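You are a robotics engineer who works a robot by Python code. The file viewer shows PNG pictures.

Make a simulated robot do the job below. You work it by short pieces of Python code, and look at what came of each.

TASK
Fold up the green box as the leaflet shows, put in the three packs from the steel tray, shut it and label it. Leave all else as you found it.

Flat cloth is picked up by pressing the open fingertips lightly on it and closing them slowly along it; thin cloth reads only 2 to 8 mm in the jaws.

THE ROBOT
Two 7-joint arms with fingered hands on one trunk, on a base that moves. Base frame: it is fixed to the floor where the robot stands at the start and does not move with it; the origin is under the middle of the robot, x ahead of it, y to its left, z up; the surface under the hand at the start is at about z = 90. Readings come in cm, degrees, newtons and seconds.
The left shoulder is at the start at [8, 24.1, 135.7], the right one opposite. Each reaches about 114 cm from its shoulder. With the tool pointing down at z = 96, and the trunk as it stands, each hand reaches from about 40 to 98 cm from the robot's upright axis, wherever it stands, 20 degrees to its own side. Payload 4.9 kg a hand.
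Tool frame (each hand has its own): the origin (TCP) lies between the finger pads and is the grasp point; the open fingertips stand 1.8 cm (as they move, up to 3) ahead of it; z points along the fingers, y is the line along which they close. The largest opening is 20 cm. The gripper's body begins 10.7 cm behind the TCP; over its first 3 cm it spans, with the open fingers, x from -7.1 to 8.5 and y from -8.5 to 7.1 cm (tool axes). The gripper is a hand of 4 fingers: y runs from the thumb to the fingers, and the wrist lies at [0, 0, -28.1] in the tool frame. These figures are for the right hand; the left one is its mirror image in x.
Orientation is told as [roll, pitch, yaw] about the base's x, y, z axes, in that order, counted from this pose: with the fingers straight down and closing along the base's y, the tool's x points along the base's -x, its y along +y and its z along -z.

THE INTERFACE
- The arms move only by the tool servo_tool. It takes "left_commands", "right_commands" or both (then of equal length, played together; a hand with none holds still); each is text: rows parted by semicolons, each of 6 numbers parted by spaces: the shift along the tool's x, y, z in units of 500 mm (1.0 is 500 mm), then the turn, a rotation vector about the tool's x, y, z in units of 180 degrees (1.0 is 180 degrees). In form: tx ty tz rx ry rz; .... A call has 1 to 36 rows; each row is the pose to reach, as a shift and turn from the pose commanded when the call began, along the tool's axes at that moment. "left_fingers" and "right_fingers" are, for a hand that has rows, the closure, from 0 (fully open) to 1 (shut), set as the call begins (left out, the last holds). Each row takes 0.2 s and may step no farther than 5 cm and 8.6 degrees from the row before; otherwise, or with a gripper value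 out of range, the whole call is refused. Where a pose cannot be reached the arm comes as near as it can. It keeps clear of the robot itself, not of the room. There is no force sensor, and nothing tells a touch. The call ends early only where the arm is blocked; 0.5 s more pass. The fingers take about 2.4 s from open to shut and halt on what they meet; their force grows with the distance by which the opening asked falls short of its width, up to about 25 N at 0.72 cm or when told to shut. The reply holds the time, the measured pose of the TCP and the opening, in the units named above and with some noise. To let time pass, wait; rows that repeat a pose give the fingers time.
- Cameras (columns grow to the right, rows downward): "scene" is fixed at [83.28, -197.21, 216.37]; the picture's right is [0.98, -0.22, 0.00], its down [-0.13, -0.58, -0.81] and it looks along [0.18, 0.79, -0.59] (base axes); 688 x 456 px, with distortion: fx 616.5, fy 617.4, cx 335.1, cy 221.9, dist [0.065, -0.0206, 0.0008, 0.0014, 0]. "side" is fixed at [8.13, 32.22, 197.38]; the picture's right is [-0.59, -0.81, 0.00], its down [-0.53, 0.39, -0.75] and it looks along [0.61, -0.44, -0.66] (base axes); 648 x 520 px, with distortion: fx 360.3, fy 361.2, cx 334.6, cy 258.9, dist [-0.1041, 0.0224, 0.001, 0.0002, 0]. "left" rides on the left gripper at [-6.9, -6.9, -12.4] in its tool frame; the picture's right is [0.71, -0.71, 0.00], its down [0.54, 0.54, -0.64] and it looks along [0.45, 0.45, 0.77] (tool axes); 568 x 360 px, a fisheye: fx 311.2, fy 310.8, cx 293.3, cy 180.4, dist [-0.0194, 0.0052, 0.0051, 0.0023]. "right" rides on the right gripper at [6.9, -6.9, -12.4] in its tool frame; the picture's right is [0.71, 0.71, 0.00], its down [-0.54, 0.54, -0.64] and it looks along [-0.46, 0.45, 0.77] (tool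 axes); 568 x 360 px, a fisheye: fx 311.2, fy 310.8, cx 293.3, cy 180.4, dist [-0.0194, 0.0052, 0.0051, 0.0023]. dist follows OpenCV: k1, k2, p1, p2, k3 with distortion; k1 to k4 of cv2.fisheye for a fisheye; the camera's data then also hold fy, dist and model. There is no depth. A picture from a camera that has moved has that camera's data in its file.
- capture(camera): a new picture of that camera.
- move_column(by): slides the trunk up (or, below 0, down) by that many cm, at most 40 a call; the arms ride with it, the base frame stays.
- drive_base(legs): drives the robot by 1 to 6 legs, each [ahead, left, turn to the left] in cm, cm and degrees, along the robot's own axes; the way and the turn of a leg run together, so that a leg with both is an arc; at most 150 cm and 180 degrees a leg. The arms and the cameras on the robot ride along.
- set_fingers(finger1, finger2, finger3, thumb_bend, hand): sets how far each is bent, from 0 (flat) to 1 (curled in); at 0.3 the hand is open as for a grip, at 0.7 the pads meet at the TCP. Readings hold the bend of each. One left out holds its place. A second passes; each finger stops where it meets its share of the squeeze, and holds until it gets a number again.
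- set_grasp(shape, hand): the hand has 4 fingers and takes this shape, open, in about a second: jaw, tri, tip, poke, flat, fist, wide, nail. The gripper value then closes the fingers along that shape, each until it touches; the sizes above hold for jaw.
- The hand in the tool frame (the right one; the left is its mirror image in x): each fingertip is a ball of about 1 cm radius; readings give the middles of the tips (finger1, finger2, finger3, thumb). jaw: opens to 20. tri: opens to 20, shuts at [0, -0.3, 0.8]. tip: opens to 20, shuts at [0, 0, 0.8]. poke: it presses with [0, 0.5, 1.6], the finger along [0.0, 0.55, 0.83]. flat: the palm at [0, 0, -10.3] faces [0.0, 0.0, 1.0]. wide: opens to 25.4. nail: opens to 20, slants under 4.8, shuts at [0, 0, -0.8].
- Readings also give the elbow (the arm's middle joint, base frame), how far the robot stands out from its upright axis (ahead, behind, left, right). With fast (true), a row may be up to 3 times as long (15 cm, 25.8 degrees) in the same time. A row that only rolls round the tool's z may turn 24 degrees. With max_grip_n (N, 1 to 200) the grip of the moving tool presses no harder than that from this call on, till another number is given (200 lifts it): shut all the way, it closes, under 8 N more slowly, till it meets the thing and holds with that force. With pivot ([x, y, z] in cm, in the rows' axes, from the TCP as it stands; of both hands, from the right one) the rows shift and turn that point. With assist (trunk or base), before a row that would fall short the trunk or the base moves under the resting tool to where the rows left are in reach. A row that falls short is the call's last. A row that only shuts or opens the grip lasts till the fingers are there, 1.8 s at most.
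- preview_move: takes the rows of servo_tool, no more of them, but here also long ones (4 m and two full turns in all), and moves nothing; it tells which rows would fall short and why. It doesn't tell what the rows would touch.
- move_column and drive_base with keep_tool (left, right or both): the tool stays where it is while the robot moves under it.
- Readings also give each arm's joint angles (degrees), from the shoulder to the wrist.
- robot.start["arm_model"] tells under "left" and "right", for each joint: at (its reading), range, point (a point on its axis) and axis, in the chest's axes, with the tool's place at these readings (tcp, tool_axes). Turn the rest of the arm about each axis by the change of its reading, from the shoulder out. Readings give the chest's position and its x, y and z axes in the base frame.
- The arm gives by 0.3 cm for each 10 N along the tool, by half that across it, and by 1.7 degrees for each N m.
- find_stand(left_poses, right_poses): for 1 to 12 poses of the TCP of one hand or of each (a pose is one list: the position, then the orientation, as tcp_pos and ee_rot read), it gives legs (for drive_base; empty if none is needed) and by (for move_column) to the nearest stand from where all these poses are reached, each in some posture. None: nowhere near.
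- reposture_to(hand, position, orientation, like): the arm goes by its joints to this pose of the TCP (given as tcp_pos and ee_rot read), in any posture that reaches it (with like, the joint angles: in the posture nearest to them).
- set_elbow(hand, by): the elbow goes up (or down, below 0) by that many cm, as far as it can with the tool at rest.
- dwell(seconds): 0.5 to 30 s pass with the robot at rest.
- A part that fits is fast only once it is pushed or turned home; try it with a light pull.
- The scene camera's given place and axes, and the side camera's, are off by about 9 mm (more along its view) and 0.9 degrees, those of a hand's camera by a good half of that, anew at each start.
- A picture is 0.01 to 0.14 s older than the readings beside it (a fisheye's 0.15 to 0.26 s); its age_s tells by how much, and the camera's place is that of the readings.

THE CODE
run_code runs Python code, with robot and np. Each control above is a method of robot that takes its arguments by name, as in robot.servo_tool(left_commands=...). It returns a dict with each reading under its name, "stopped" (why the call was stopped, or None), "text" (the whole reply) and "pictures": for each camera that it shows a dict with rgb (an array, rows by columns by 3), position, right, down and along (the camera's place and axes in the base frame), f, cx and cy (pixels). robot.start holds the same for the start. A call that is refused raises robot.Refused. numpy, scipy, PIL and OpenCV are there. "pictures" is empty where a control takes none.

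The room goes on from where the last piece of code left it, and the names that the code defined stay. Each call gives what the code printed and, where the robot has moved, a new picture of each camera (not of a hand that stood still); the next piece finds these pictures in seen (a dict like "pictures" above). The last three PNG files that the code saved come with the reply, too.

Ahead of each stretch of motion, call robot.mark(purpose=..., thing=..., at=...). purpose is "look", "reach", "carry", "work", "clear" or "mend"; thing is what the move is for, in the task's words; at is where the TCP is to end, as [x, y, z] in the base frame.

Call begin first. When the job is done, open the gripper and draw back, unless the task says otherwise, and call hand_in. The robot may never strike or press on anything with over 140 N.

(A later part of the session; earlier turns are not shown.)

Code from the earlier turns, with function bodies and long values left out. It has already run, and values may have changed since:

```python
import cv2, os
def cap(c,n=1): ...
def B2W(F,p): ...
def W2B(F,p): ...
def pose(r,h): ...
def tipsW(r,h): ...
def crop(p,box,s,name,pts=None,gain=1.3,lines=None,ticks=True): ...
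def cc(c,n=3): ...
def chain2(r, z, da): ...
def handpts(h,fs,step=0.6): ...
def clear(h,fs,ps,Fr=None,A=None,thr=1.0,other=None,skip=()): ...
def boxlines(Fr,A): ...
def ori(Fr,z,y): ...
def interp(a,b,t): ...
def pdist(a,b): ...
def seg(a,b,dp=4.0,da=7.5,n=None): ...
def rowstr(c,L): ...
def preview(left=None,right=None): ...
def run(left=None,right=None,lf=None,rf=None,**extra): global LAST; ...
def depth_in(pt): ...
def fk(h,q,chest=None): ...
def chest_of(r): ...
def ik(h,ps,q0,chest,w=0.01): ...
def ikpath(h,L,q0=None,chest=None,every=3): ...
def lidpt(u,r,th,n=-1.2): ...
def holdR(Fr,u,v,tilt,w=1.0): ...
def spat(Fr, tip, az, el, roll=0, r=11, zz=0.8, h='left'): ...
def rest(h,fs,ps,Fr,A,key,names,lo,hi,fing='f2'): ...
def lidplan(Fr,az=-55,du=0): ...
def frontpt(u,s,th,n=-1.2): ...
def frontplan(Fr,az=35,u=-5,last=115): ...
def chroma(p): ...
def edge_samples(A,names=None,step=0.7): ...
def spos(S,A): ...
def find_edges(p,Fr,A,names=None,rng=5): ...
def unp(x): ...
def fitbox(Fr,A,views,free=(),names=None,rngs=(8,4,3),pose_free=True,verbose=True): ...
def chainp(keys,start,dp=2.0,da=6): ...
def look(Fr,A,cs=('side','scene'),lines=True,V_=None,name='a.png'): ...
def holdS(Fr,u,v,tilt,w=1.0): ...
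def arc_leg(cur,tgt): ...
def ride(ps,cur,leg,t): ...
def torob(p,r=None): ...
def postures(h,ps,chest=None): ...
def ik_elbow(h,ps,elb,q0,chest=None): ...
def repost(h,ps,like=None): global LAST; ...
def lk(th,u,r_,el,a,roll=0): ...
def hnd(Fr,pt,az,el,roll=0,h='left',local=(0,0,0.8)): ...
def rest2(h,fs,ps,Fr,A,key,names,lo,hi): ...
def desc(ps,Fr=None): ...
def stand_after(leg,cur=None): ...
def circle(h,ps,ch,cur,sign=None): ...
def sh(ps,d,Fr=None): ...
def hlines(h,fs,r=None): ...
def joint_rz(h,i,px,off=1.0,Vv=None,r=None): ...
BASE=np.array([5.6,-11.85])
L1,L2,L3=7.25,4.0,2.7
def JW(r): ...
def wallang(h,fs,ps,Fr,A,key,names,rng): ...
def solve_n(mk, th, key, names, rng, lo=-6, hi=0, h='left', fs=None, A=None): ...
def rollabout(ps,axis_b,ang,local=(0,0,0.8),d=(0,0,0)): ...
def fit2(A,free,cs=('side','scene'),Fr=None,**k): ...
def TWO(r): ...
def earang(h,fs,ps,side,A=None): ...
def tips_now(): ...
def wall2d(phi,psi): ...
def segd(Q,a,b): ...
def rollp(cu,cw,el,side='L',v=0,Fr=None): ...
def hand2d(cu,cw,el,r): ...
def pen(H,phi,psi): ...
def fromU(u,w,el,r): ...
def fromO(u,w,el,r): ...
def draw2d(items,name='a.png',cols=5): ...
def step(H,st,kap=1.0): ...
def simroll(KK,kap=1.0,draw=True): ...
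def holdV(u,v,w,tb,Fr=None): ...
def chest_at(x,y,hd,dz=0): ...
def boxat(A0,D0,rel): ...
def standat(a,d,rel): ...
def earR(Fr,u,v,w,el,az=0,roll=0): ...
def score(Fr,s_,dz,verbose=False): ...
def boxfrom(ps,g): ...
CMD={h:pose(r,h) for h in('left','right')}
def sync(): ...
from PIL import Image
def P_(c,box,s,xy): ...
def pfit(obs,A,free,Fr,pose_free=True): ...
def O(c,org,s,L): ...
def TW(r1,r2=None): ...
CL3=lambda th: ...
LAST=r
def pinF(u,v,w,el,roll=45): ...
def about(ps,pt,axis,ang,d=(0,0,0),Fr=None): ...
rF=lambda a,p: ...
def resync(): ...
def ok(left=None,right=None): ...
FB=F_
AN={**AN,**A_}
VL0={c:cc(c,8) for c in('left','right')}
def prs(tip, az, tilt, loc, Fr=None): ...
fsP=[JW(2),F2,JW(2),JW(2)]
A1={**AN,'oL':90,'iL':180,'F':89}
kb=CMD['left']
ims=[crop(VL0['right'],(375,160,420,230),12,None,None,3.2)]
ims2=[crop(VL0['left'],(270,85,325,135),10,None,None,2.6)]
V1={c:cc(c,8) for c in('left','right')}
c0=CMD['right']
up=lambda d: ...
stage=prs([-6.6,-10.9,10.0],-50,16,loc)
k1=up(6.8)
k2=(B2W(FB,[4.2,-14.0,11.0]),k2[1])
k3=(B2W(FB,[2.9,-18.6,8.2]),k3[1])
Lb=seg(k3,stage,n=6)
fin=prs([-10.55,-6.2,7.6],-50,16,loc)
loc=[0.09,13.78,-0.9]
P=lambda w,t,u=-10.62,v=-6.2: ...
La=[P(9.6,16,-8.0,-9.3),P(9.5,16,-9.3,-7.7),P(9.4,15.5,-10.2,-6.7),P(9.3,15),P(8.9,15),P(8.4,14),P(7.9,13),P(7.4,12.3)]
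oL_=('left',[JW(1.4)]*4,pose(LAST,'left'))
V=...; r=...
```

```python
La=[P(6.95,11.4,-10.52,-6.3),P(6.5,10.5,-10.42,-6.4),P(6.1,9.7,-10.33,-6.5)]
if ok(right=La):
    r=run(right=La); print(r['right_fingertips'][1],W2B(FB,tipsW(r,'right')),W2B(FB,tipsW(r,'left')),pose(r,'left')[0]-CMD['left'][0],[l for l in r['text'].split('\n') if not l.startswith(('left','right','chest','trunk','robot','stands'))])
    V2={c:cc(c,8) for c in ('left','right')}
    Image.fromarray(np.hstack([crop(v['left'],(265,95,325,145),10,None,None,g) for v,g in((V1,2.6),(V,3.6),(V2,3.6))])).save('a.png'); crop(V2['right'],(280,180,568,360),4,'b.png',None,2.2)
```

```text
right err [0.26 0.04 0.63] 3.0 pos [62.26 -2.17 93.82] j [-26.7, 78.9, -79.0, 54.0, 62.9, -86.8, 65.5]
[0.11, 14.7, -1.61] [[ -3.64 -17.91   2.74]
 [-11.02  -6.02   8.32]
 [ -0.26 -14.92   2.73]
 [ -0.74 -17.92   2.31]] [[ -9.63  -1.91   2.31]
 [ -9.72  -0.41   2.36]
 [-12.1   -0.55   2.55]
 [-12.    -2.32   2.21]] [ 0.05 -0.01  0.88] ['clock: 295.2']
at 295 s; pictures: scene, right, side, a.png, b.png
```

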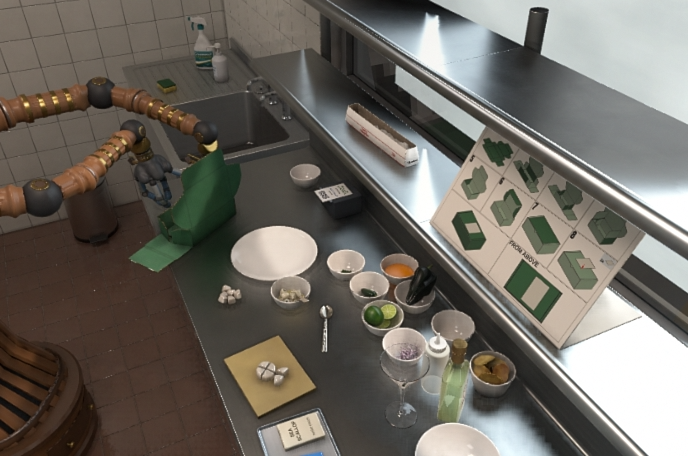

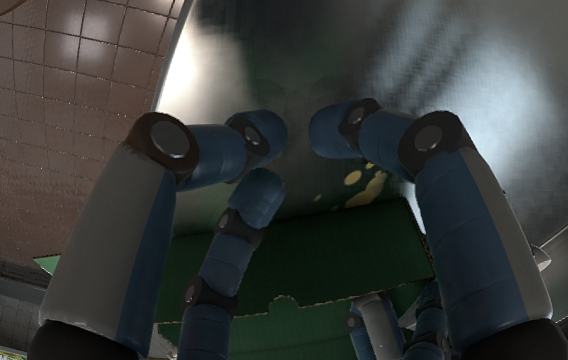

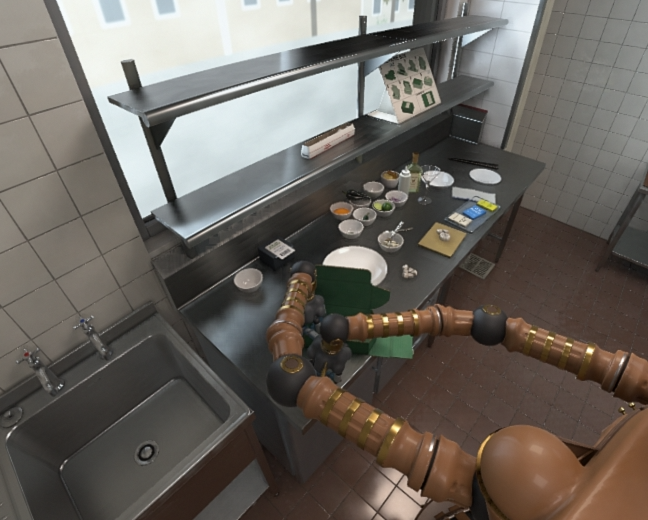

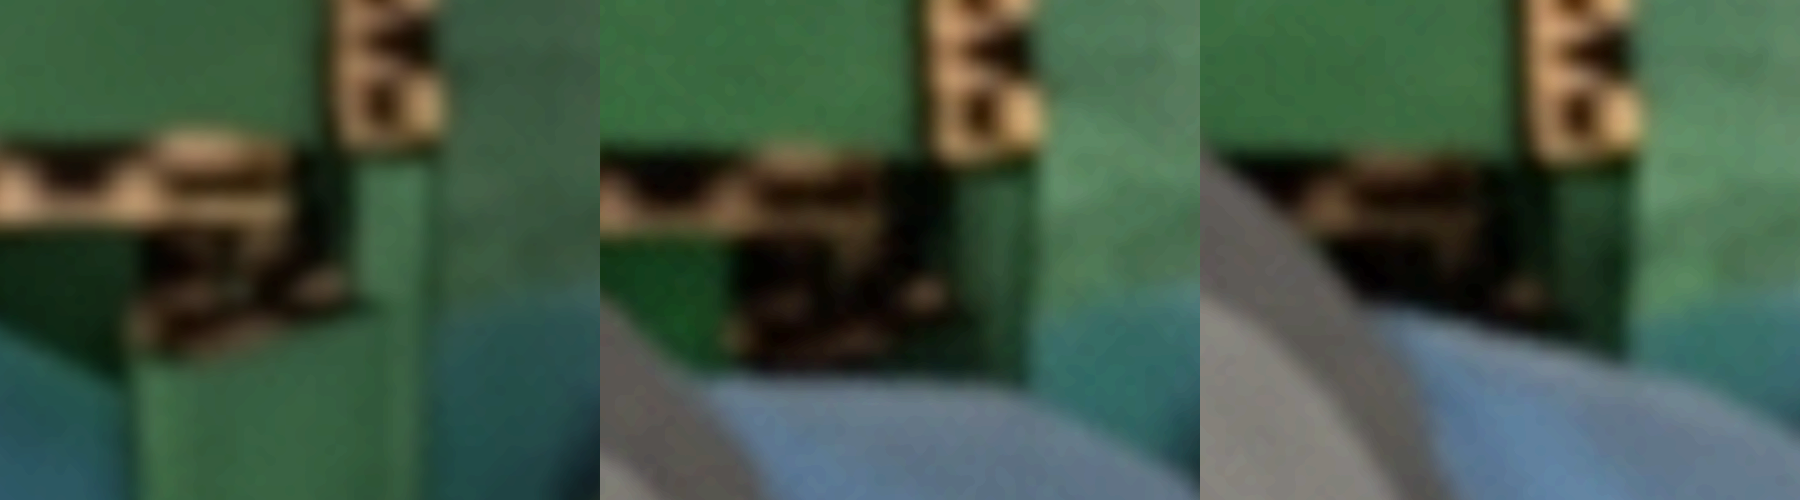

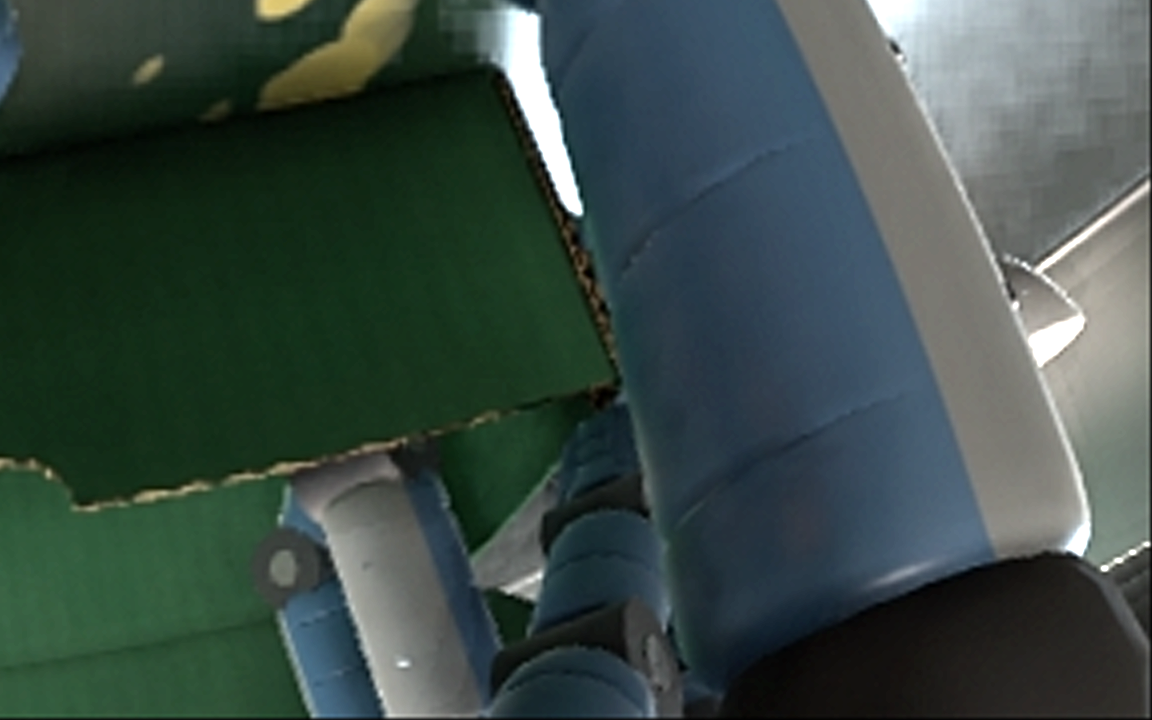

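```python
def extra(r): return [l for l in r['text'].split('\n') if not l.startswith(('left','right','chest','trunk','robot','stands','clock'))]
kb=CMD['left']
r=run(left=[kb,sh(kb,[0,0,0.1]),sh(kb,[0,0,0.2]),sh(kb,[0,0,0.3]),sh(kb,[0,0,0.3])],lf=1.0,max_grip_n=8)
print(r['right_fingertips'][1],W2B(FB,tipsW(r,'right'))[1],W2B(FB,tipsW(r,'left')),r['left_fingertips'],pose(r,'right')[0]-CMD['right'][0],extra(r))
V3={c:cc(c,8) for c in ('left','right')}
crop(V3['left'],(150,0,420,250),5,'a.png',None,2.6); crop(V3['right'],(280,180,568,360),4,'b.png',None,2.2)
```

```text
left err [ 0.03  0.09 -0.16] 0.3 pos [79.53 -6.66 91.74] j [46.3, 90.1, -101.8, 69.6, 94.3, -79.0, -48.7]
[0.11, 14.7, -1.61] [-11.18  -5.99   8.26] [[ -9.6   -2.42   1.17]
 [ -9.72   0.04   1.07]
 [-12.38   0.08   1.15]
 [-12.42  -2.77   0.93]] [[-1.78, 0.04, 0.28], [0.05, 1.7, 0.38], [1.96, -0.15, 0.28], [-0.03, -2.2, 0.5]] [0.39 0.14 0.59] []
at 297 s; pictures: scene, left, side, a.png, b.png
```

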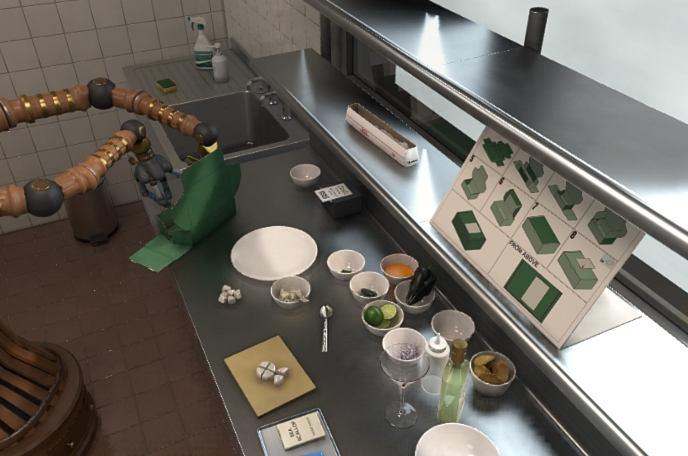

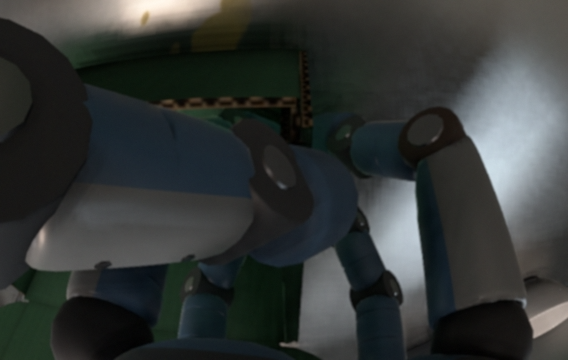

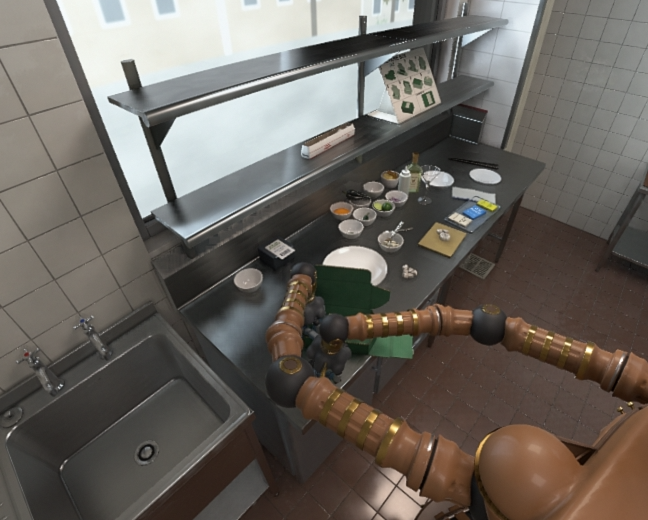

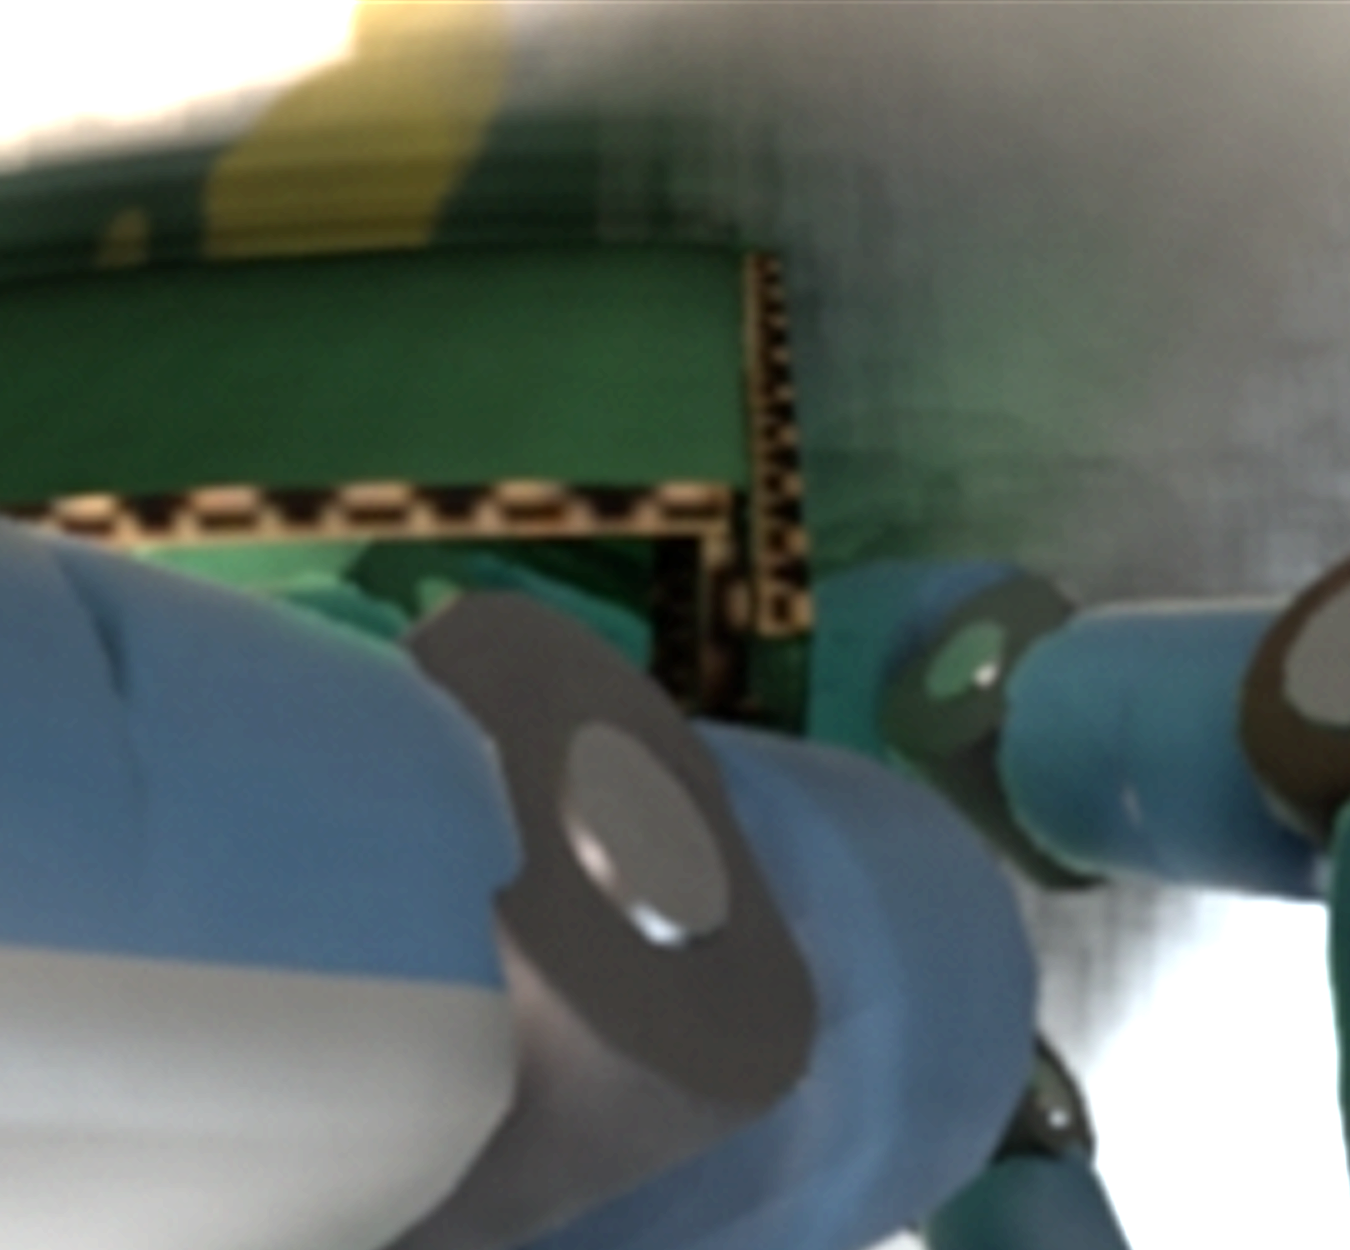

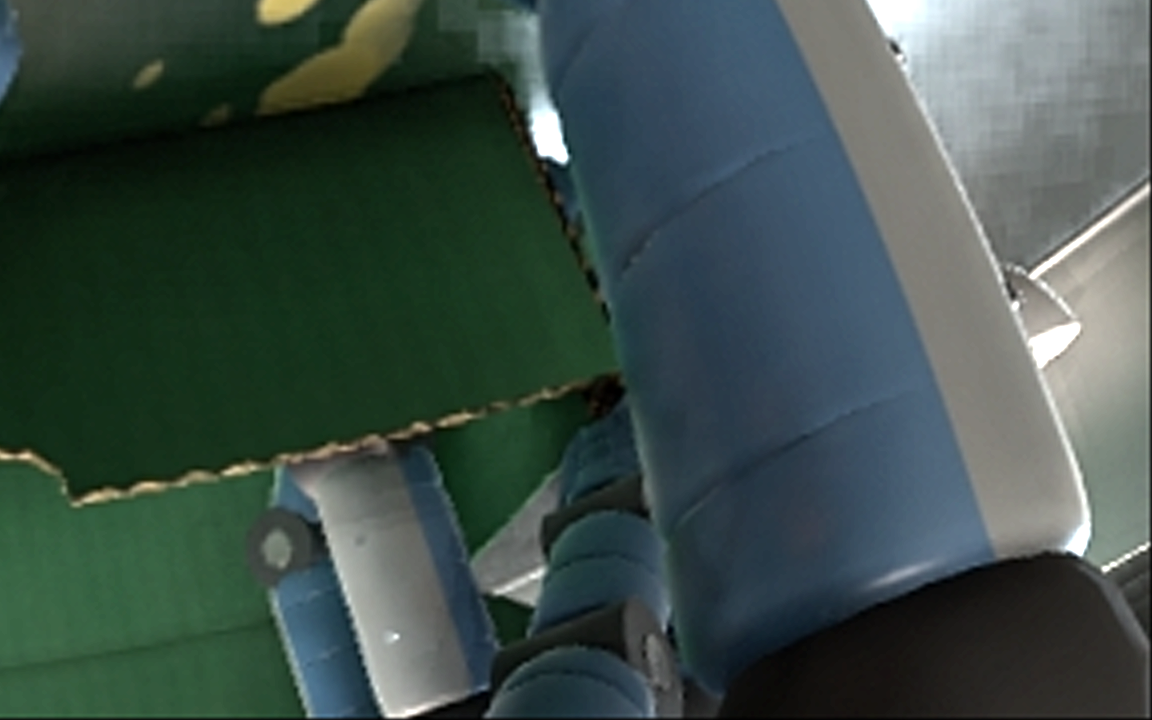

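```python
La=[P(7.0,11.4,-10.4,-6.3),P(8.0,13,-10.5,-6.15),P(9.0,15,-10.5,-6.1),P(9.3,16,-10.05,-5.7)]
if ok(right=La):
    r=run(right=La); print(r['right_fingertips'][1],W2B(FB,tipsW(r,'right'))[1],W2B(FB,tipsW(r,'left')),extra(r))
    V4={c:cc(c,8) for c in ('left','right')}
    crop(V4['left'],(220,70,370,220),8,'a.png',None,3.0); crop(V4['right'],(380,230,480,330),10,'b.png',None,2.6)
```

```text
right err [0.15 0.1  0.14] 0.5 pos [62.95 -2.92 95.08] j [-24.4, 79.2, -79.6, 59.0, 60.4, -87.0, 68.0]
[0.12, 14.09, -1.13] [-10.5   -5.56   9.7 ] [[ -9.59  -2.28   1.24]
 [ -9.57   0.07   1.1 ]
 [-12.24   0.12   1.1 ]
 [-12.2   -2.48   1.11]] []
at 298 s; pictures: scene, right, left, side, a.png, b.png
```

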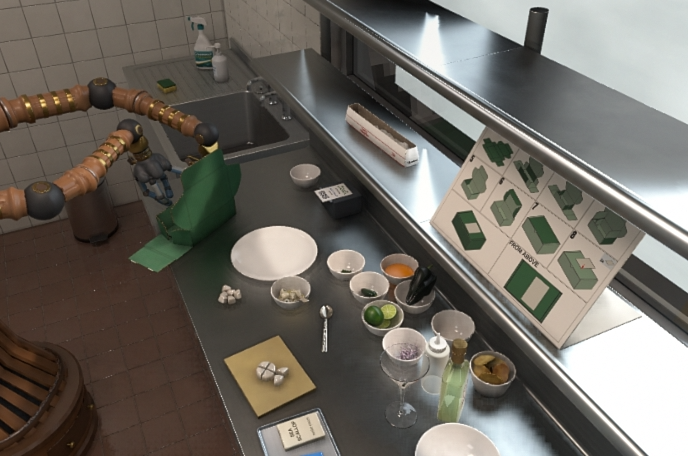

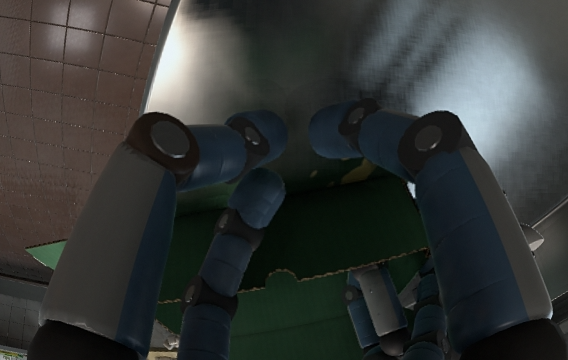

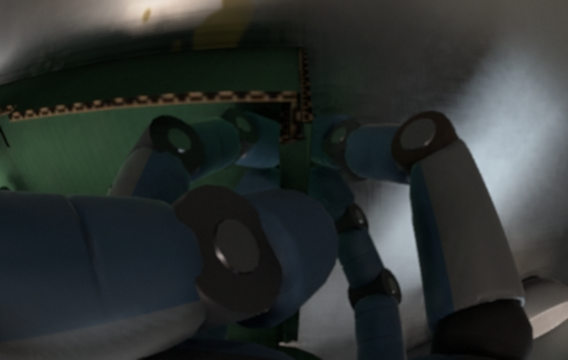

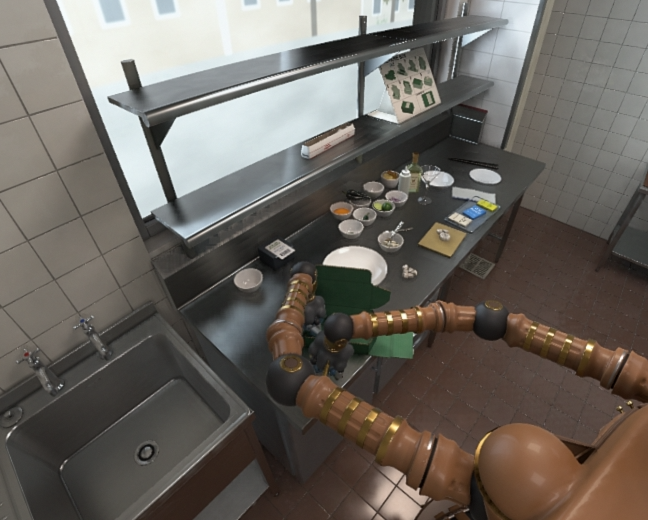

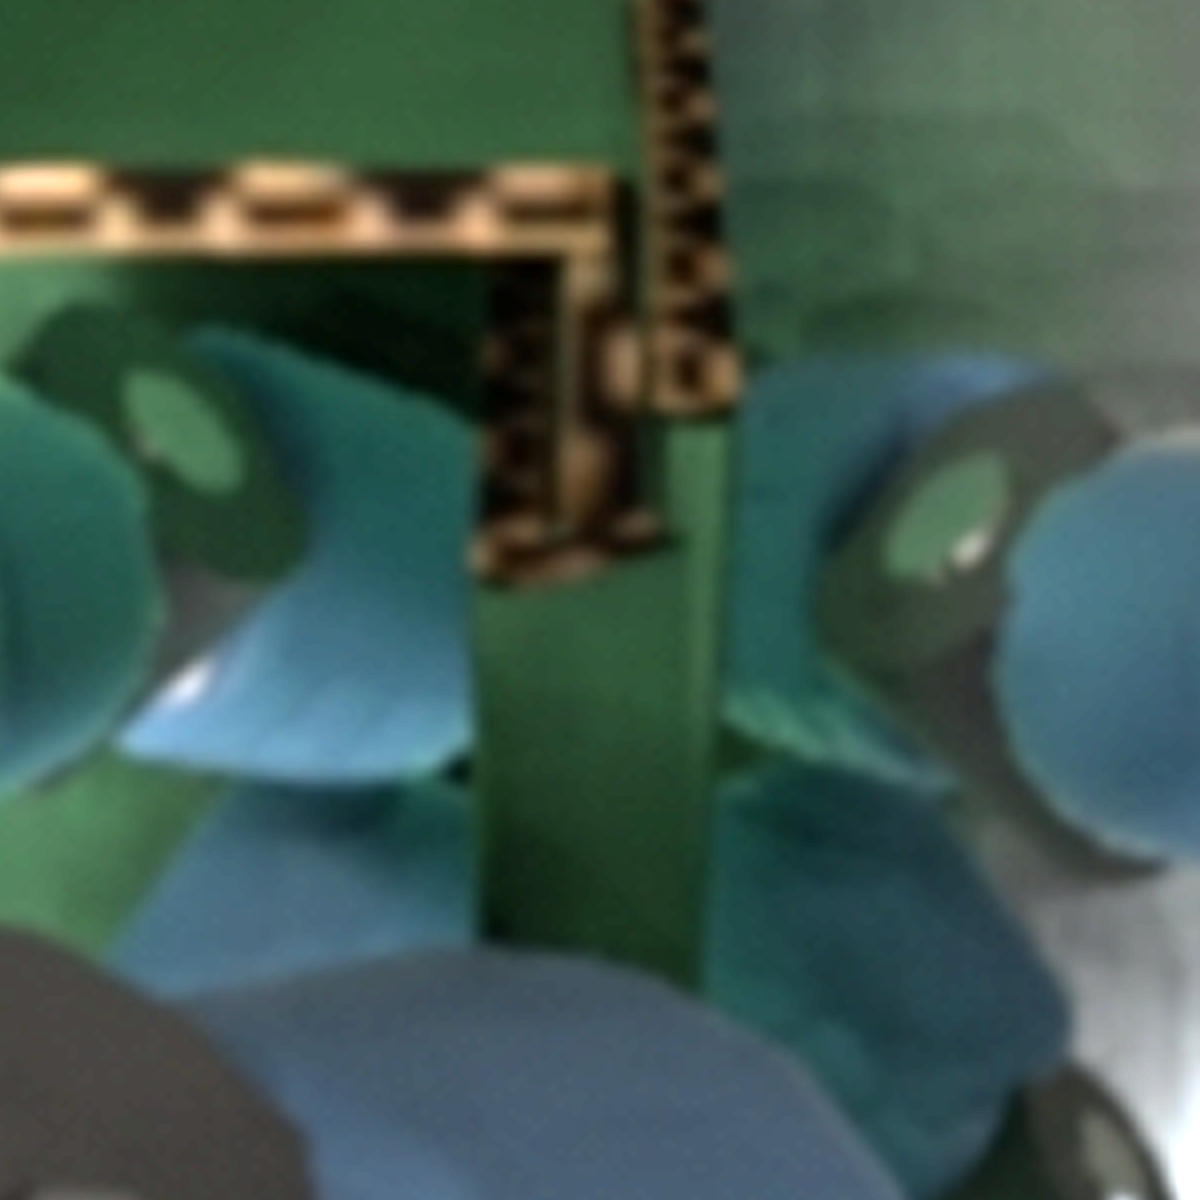

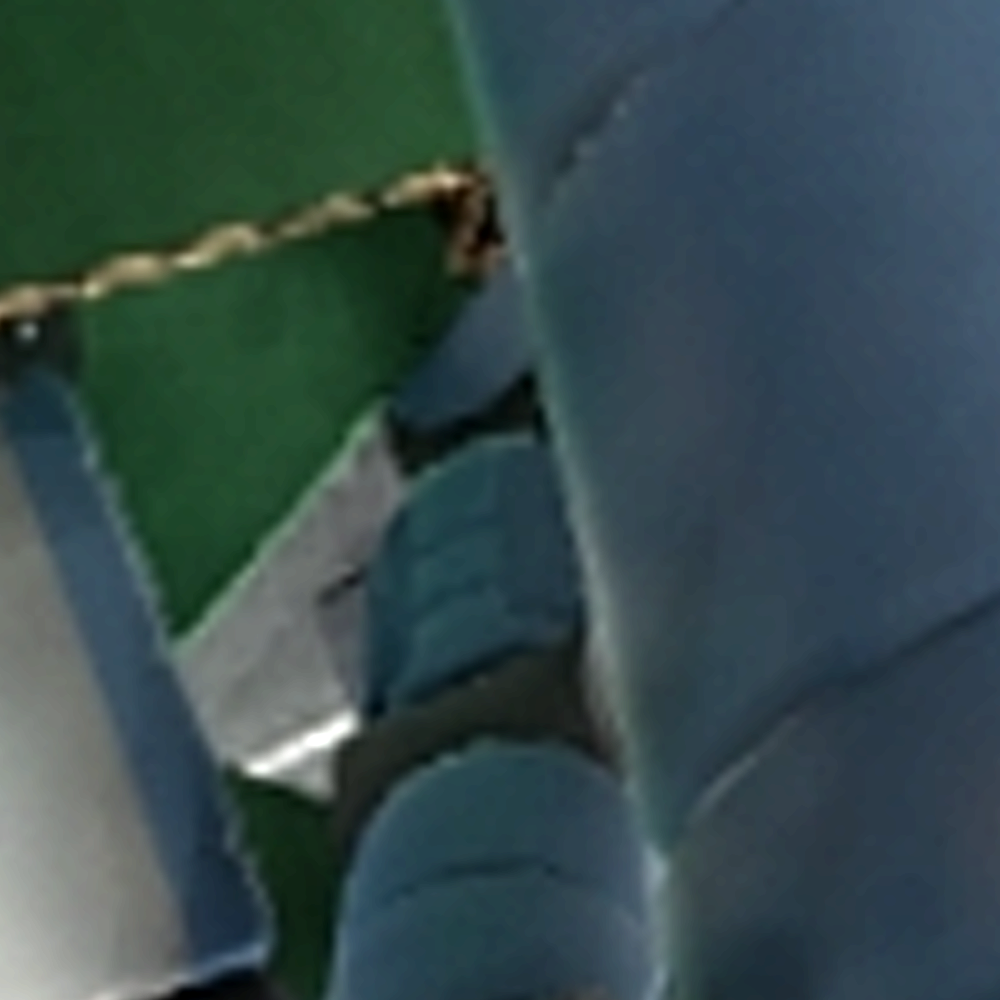

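```python
loc=[0.12,14.09,-1.13]
La=[P(9.2,15,-9.9,-5.95),P(8.6,14.4,-9.9,-6.0),P(7.9,13,-9.85,-6.05),P(7.3,11.9,-9.75,-6.2)]; Lb=[P(6.7,10.8,-9.6,-6.35),P(6.1,9.7,-9.48,-6.5)]
if ok(right=La+Lb):
    r=run(right=La); print(r['right_fingertips'][1],W2B(FB,tipsW(r,'right'))[1],extra(r))
    V5={c:cc(c,5) for c in ('left',)}
    r=run(right=Lb); print(r['right_fingertips'][1],W2B(FB,tipsW(r,'right'))[1],W2B(FB,tipsW(r,'left')),extra(r))
    V6={c:cc(c,8) for c in ('left','right')}
    Image.fromarray(np.hstack([crop(v['left'],(240,80,340,200),8,None,None,3.3) for v in (V5,V6)])).save('a.png'); crop(V6['right'],(380,230,480,330),10,'b.png',None,2.6)
```

```text
right err [0.06 0.05 0.  ] 0.9 pos [61.73 -2.8  93.59] j [-24.9, 78.0, -78.5, 57.5, 61.8, -87.8, 67.6]
[-0.03, 14.34, -1.28] [-9.73 -5.92  7.69] []
right err [0.08 0.23 0.03] 1.7 pos [61.21 -2.59 92.94] j [-25.1, 77.6, -78.0, 57.1, 62.4, -88.1, 67.1]
[-0.12, 15.08, -1.8] [-9.91 -5.83  7.38] [[ -9.66  -2.26   1.23]
 [ -9.58  -0.01   1.22]
 [-12.15  -0.04   1.21]
 [-12.1   -2.6    1.  ]] []
at 300 s; pictures: scene, right, side, a.png, b.png
```

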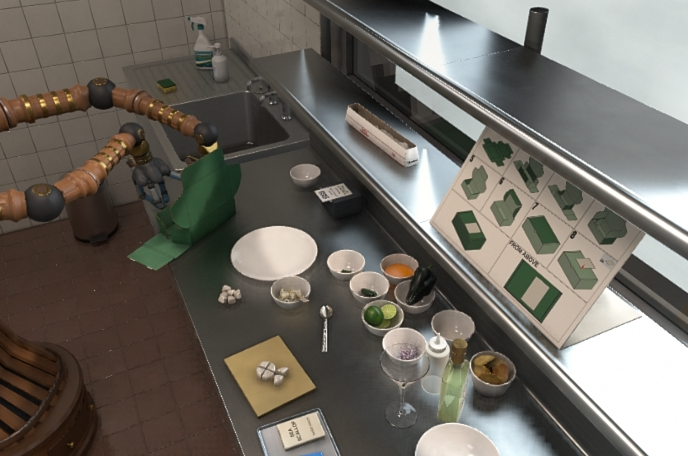

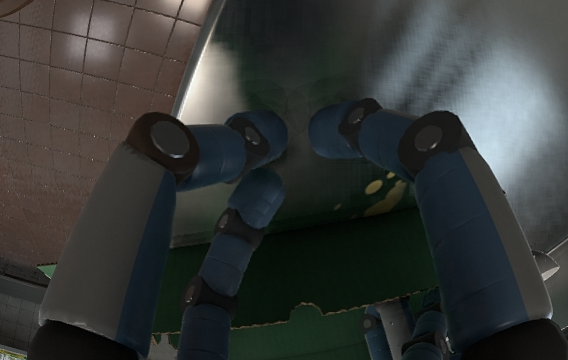

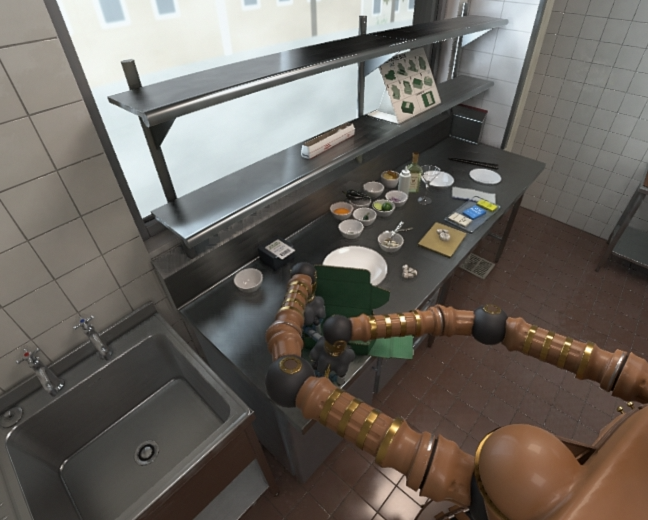

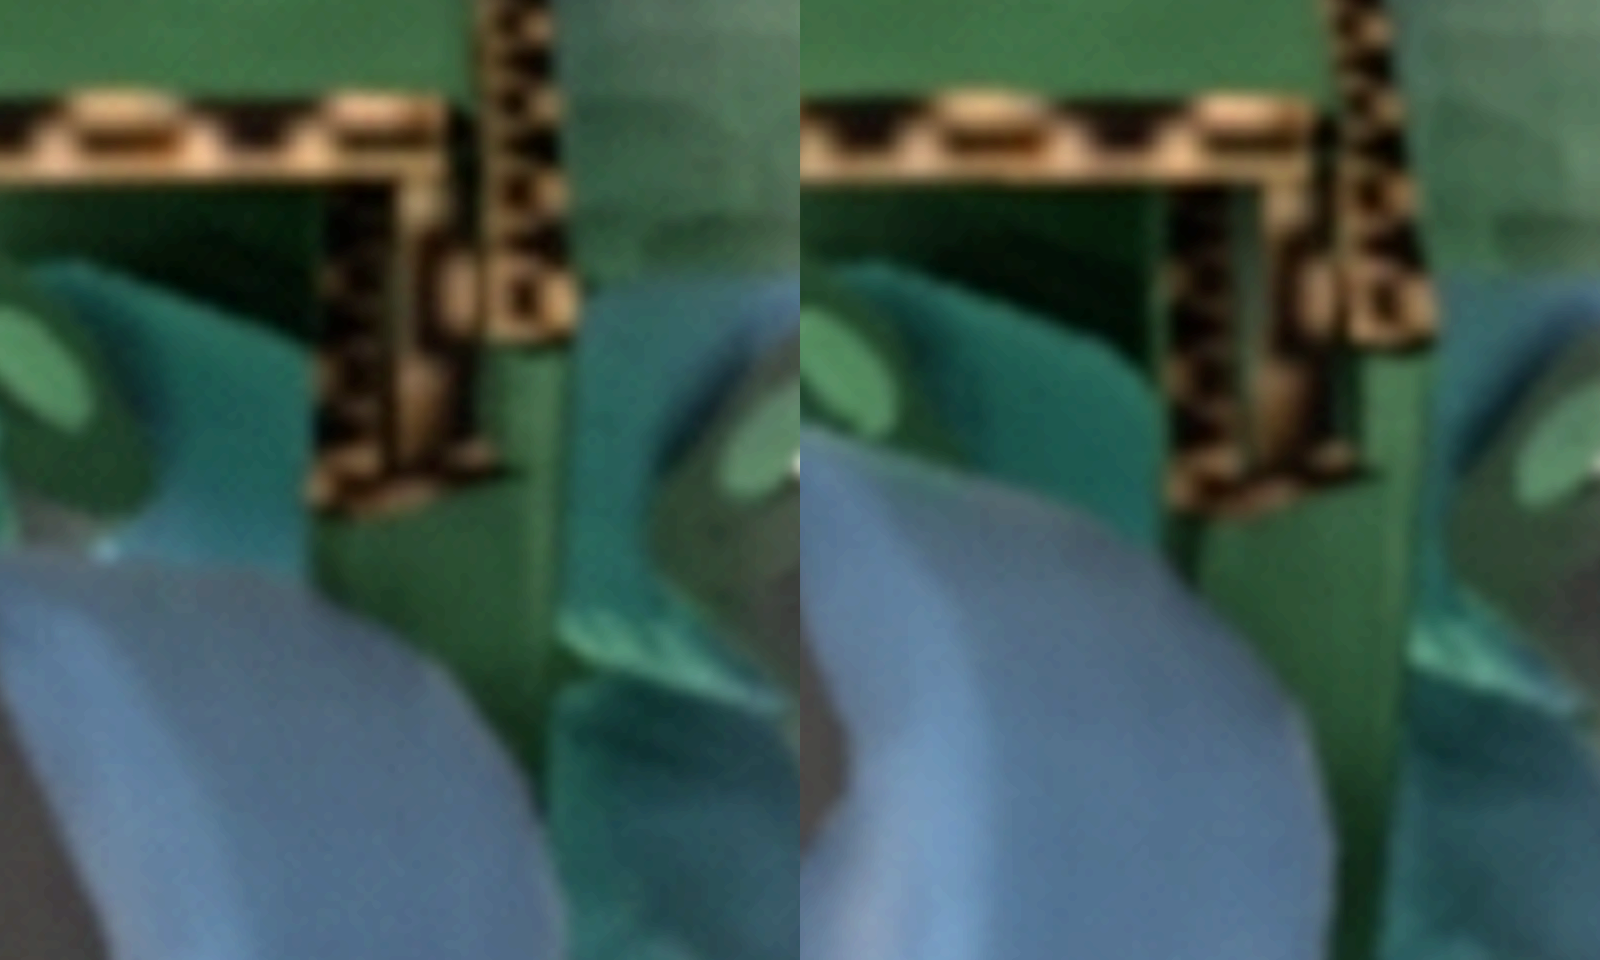

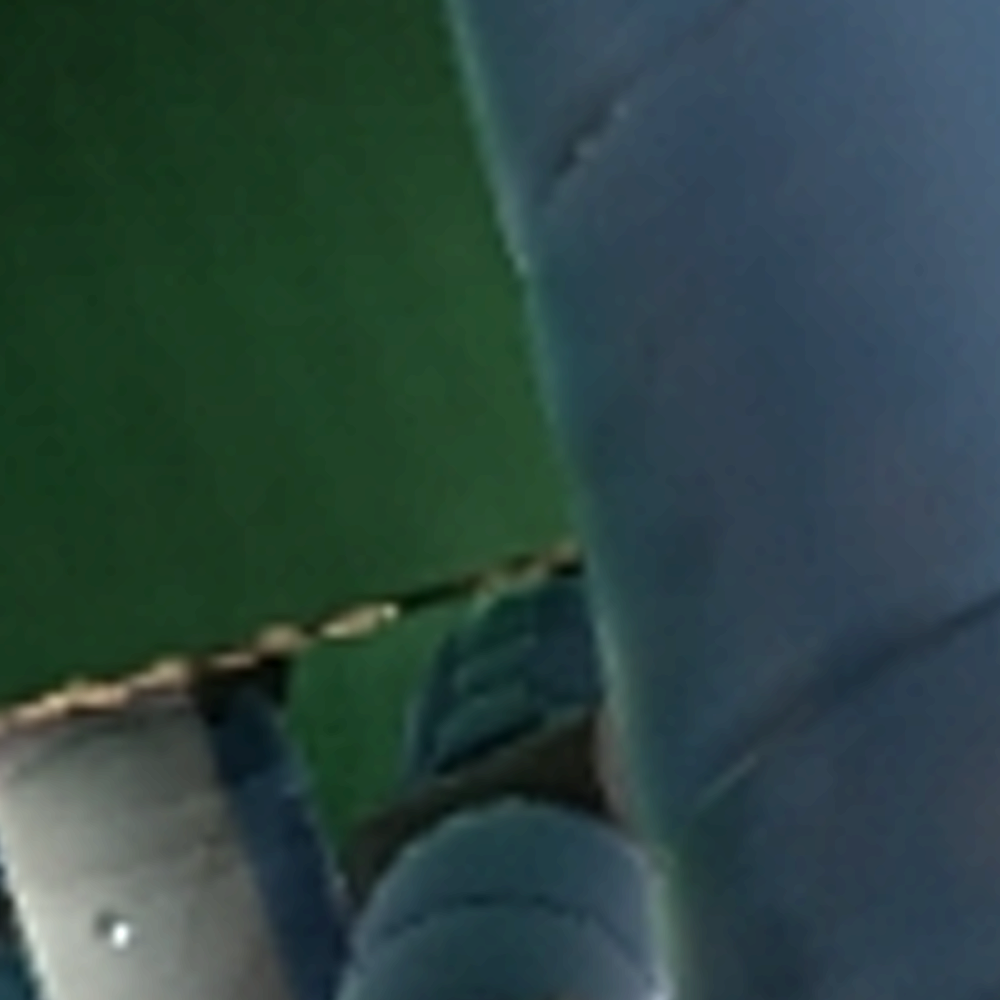

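```python
A1={**AN,'oL':90,'iL':180,'F':84.5}
loc=[0.1,14.2,-1.2]; fsP=[JW(2.2),(14.2,-1.2,-27),JW(2.2),JW(2)]
oL_=('left',[JW(1.7)]*4,pose(LAST,'left'))
Q=lambda u,v,w,az,t:prs([u,v,w],az,t,loc)
KR=[(-9.6,-6.3,7.6,-50,12),(-9.4,-6.6,9.2,-50,15),(-7.5,-8.9,10.0,-48,14),(-5.0,-10.2,11.0,-41,9),(-3.0,-9.0,11.8,-30,4),(-2.2,-6.0,11.8,-17,1),(-2.2,-3.0,11.4,-6,0),(-2.8,-1.3,10.3,0,0),(-4.4,-1.2,8.9,0,2),(-6.2,-1.2,7.6,0,5),(-7.9,-1.2,6.3,0,7.5),(-9.2,-1.2,5.4,0,8.5),(-9.6,-1.2,5.1,0,8.5)]
for a in KR:
    p=Q(*a); print(a,np.round(W2B(FB,p[0]+0.8*p[1][:,2]),1),clear('right',fsP,p,FB,A1,thr=0.9,other=oL_))
print(ok(right=chainp([Q(*a) for a in KR],CMD['right'],dp=3.5,da=7.5)))
```

```text
(-9.6, -6.3, 7.6, -50, 12) [ -0.9 -16.6   2.7] {'F': (0.41, 'f1d'), 'eFL': (0.47, 'f1d'), 'oL': (0.53, 'f1d'), 'sL': (-0.06, 'f1d'), 'iL': (-0.06, 'f1d'), 'hand': (0.67, 'f1d')}
(-9.4, -6.6, 9.2, -50, 15) [ -0.8 -16.6   3.6] {'hand': (0.51, 'f1m')}
(-7.5, -8.9, 10.0, -48, 14) [  1.5 -18.7   4.6] {'hand': (1.65, 'f1d')}
(-5.0, -10.2, 11.0, -41, 9) [  5.4 -19.1   6.8] {'hand': (3.24, 'f1d')}
(-3.0, -9.0, 11.8, -30, 4) [  9.2 -15.9   8.8] {'hand': (3.31, 'f1d')}
(-2.2, -6.0, 11.8, -17, 1) [ 11.4 -10.    9.6] {'hand': (2.28, 'f1d')}
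(-2.2, -3.0, 11.4, -6, 0) [11.9 -4.4  9.4] {'hand': (1.51, 'f1d')}
(-2.8, -1.3, 10.3, 0, 0) [11.4 -1.2  8.3] {'eFR': (0.61, 'f0d'), 'hand': (1.28, 'f1d')}
(-4.4, -1.2, 8.9, 0, 2) [ 9.7 -1.1  6.4] {'eFR': (0.34, 'f3d'), 'tk': (0.85, 'body'), 'hand': (0.6, 'f1m')}
(-6.2, -1.2, 7.6, 0, 5) [ 7.8 -1.1  4.4] {'F': (0.74, 'f0m'), 'eFR': (0.27, 'f3m'), 'hand': (-0.04, 'f1m')}
(-7.9, -1.2, 6.3, 0, 7.5) [ 5.9 -1.1  2.5] {'F': (-0.39, 'f0p'), 'eFR': (0.15, 'f3p'), 'hand': (-0.42, 'f1p')}
(-9.2, -1.2, 5.4, 0, 8.5) [ 4.5 -1.1  1.3] {'counter': (0.18, 'f3d'), 'base': (-0.07, 'f3d'), 'F': (-0.69, 'f0p'), 'eFL': (0.7, 'f1d'), 'oL': (0.85, 'f1d'), 'iL': (0.25, 'f1d'), 'hand': (-0.24, 'f1p')}
(-9.6, -1.2, 5.1, 0, 8.5) [ 4.1 -1.1  1. ] {'counter': (-0.12, 'f3d'), 'base': (-0.37, 'f3d'), 'F': (-0.72, 'f0p'), 'eFL': (0.3, 'f1d'), 'oL': (0.45, 'f1d'), 'iL': (-0.15, 'f1d'), 'hand': (-0.2, 'f1p')}
True
at 300 s; pictures: scene, side
```

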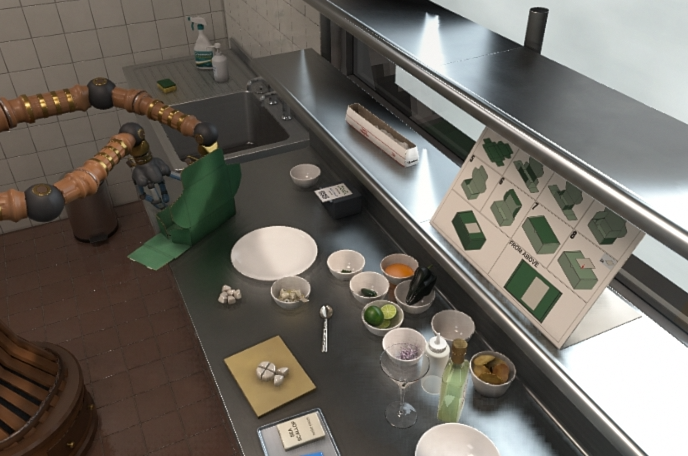

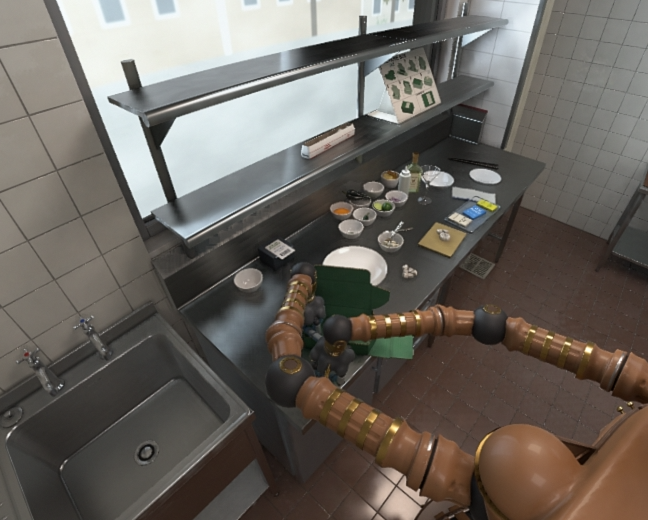

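```python
print(BASE,L1,L2,L3)
for f in[(13.8,-0.9,-24),(14.2,-1.2,-27),(15.1,-1.8,-33)]: print(np.round(chain2(*f),1).tolist())
def near(h,fs,ps,other):
    P,Rr,Lb=handpts(h,fs); P2,R2,Lb2=handpts(other[0],other[1]); W1=ps[0]+P@ps[1].T; W2=other[2][0]+P2@other[2][1].T
    D=np.linalg.norm(W1[:,None]-W2[None],axis=2)-R2[None]-Rr[:,None]; i,j=np.unravel_index(np.argmin(D),D.shape)
    return round(D[i,j],2),str(Lb[i]),np.round(W2B(FB,W1[i]),1),str(Lb2[j]),np.round(W2B(FB,W2[j]),1)
for a in KR[-5:]: print(near('right',fsP,Q(*a),oL_))
V={c:cc(c,4) for c in ('side','scene')}
crop(V['side'],(290,280,370,390),10,'a.png',None,2.2); crop(V['scene'],(100,110,200,220),9,'b.png',None,2.0,hlines('right',fsP))
```

```text
[  5.6  -11.85] 7.25 4.0 2.7
[[5.6, -11.8], [11.0, -7.0], [12.7, -3.4], [13.8, -0.9]]
[[5.6, -11.8], [11.1, -7.2], [13.0, -3.6], [14.2, -1.2]]
[[5.6, -11.8], [11.2, -7.2], [13.6, -4.1], [15.1, -1.8]]
(np.float64(0.6), 'f1m', array([-2.8, -1.1, 11.8]), 'body', array([-5.4, -1.1, 13.5]))
(np.float64(-0.04), 'f1m', array([-3.2, -1.1, 12.3]), 'body', array([-5.4, -1.1, 13.5]))
(np.float64(-0.42), 'f1p', array([-4.1, -1.1, 11.8]), 'body', array([-5.4, -1.1, 13.5]))
(np.float64(-0.24), 'f1p', array([-4.3, -1.1, 11.4]), 'body', array([-5.4, -1.1, 13.5]))
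(np.float64(-0.2), 'f1p', array([-4.3, -1.1, 11.4]), 'body', array([-5.4, -1.1, 13.5]))
at 300 s; pictures: a.png, b.png
```

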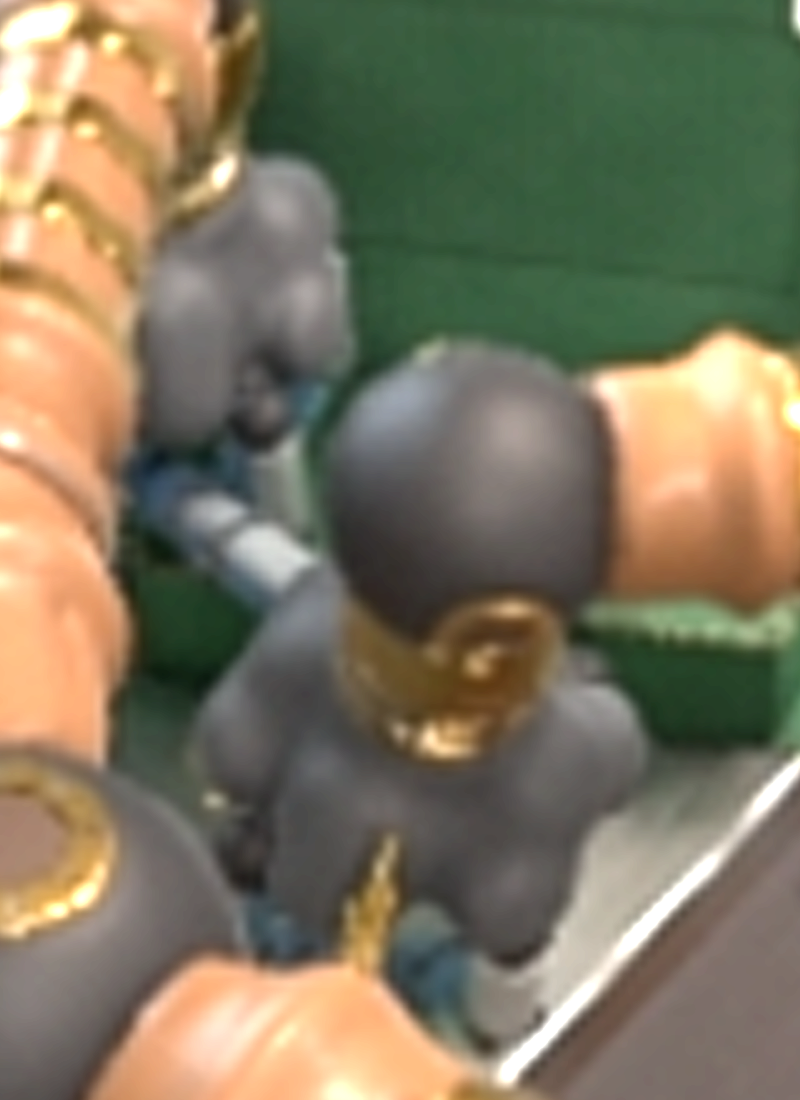

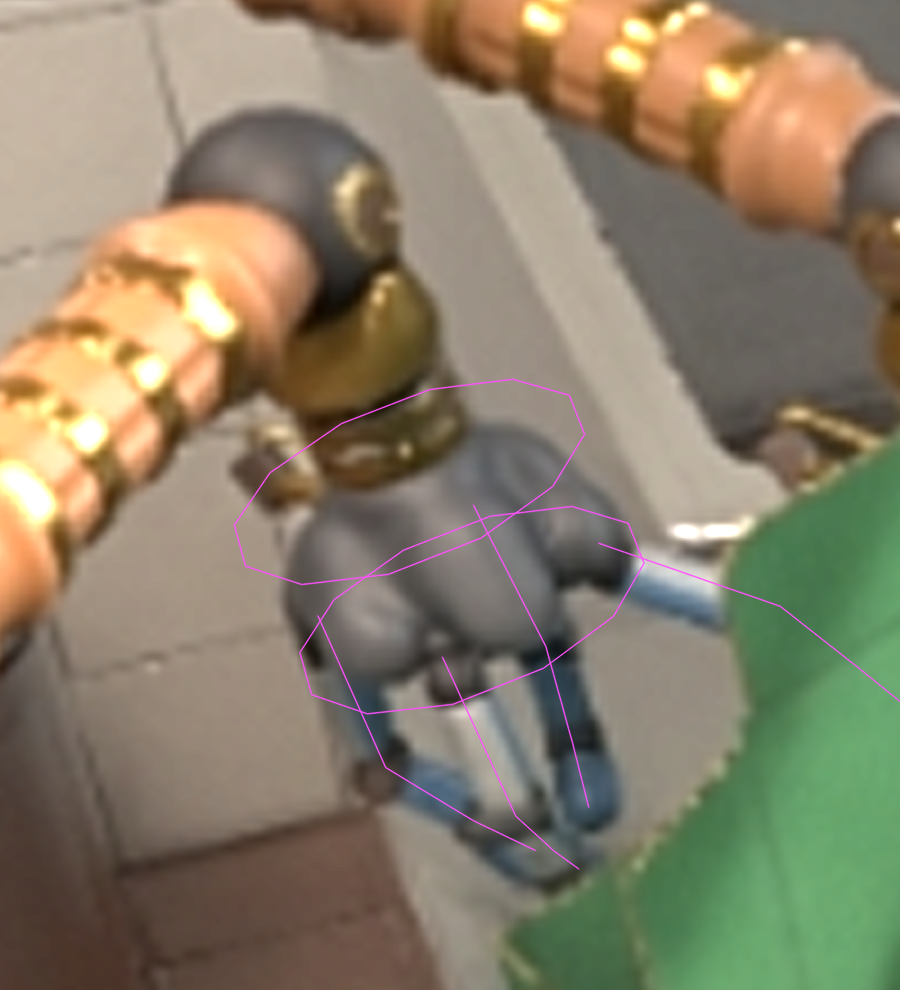

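```python
import inspect
V={c:cap(c,4) for c in('side','scene','left','right')}
look(FB,A1,name='a.png',lines=False)
Image.fromarray(np.vstack([cv2.resize(V[c]['rgb'],None,fx=2,fy=2,interpolation=cv2.INTER_CUBIC) for c in('left','right')])).save('b.png')
Image.fromarray(np.hstack([cv2.resize(V['side']['rgb'],None,fx=1.5,fy=1.5)[:684],cv2.resize(V['scene']['rgb'],None,fx=1.5,fy=1.5)])).save('c.png')
```

```text
at 300 s; pictures: a.png, b.png
```

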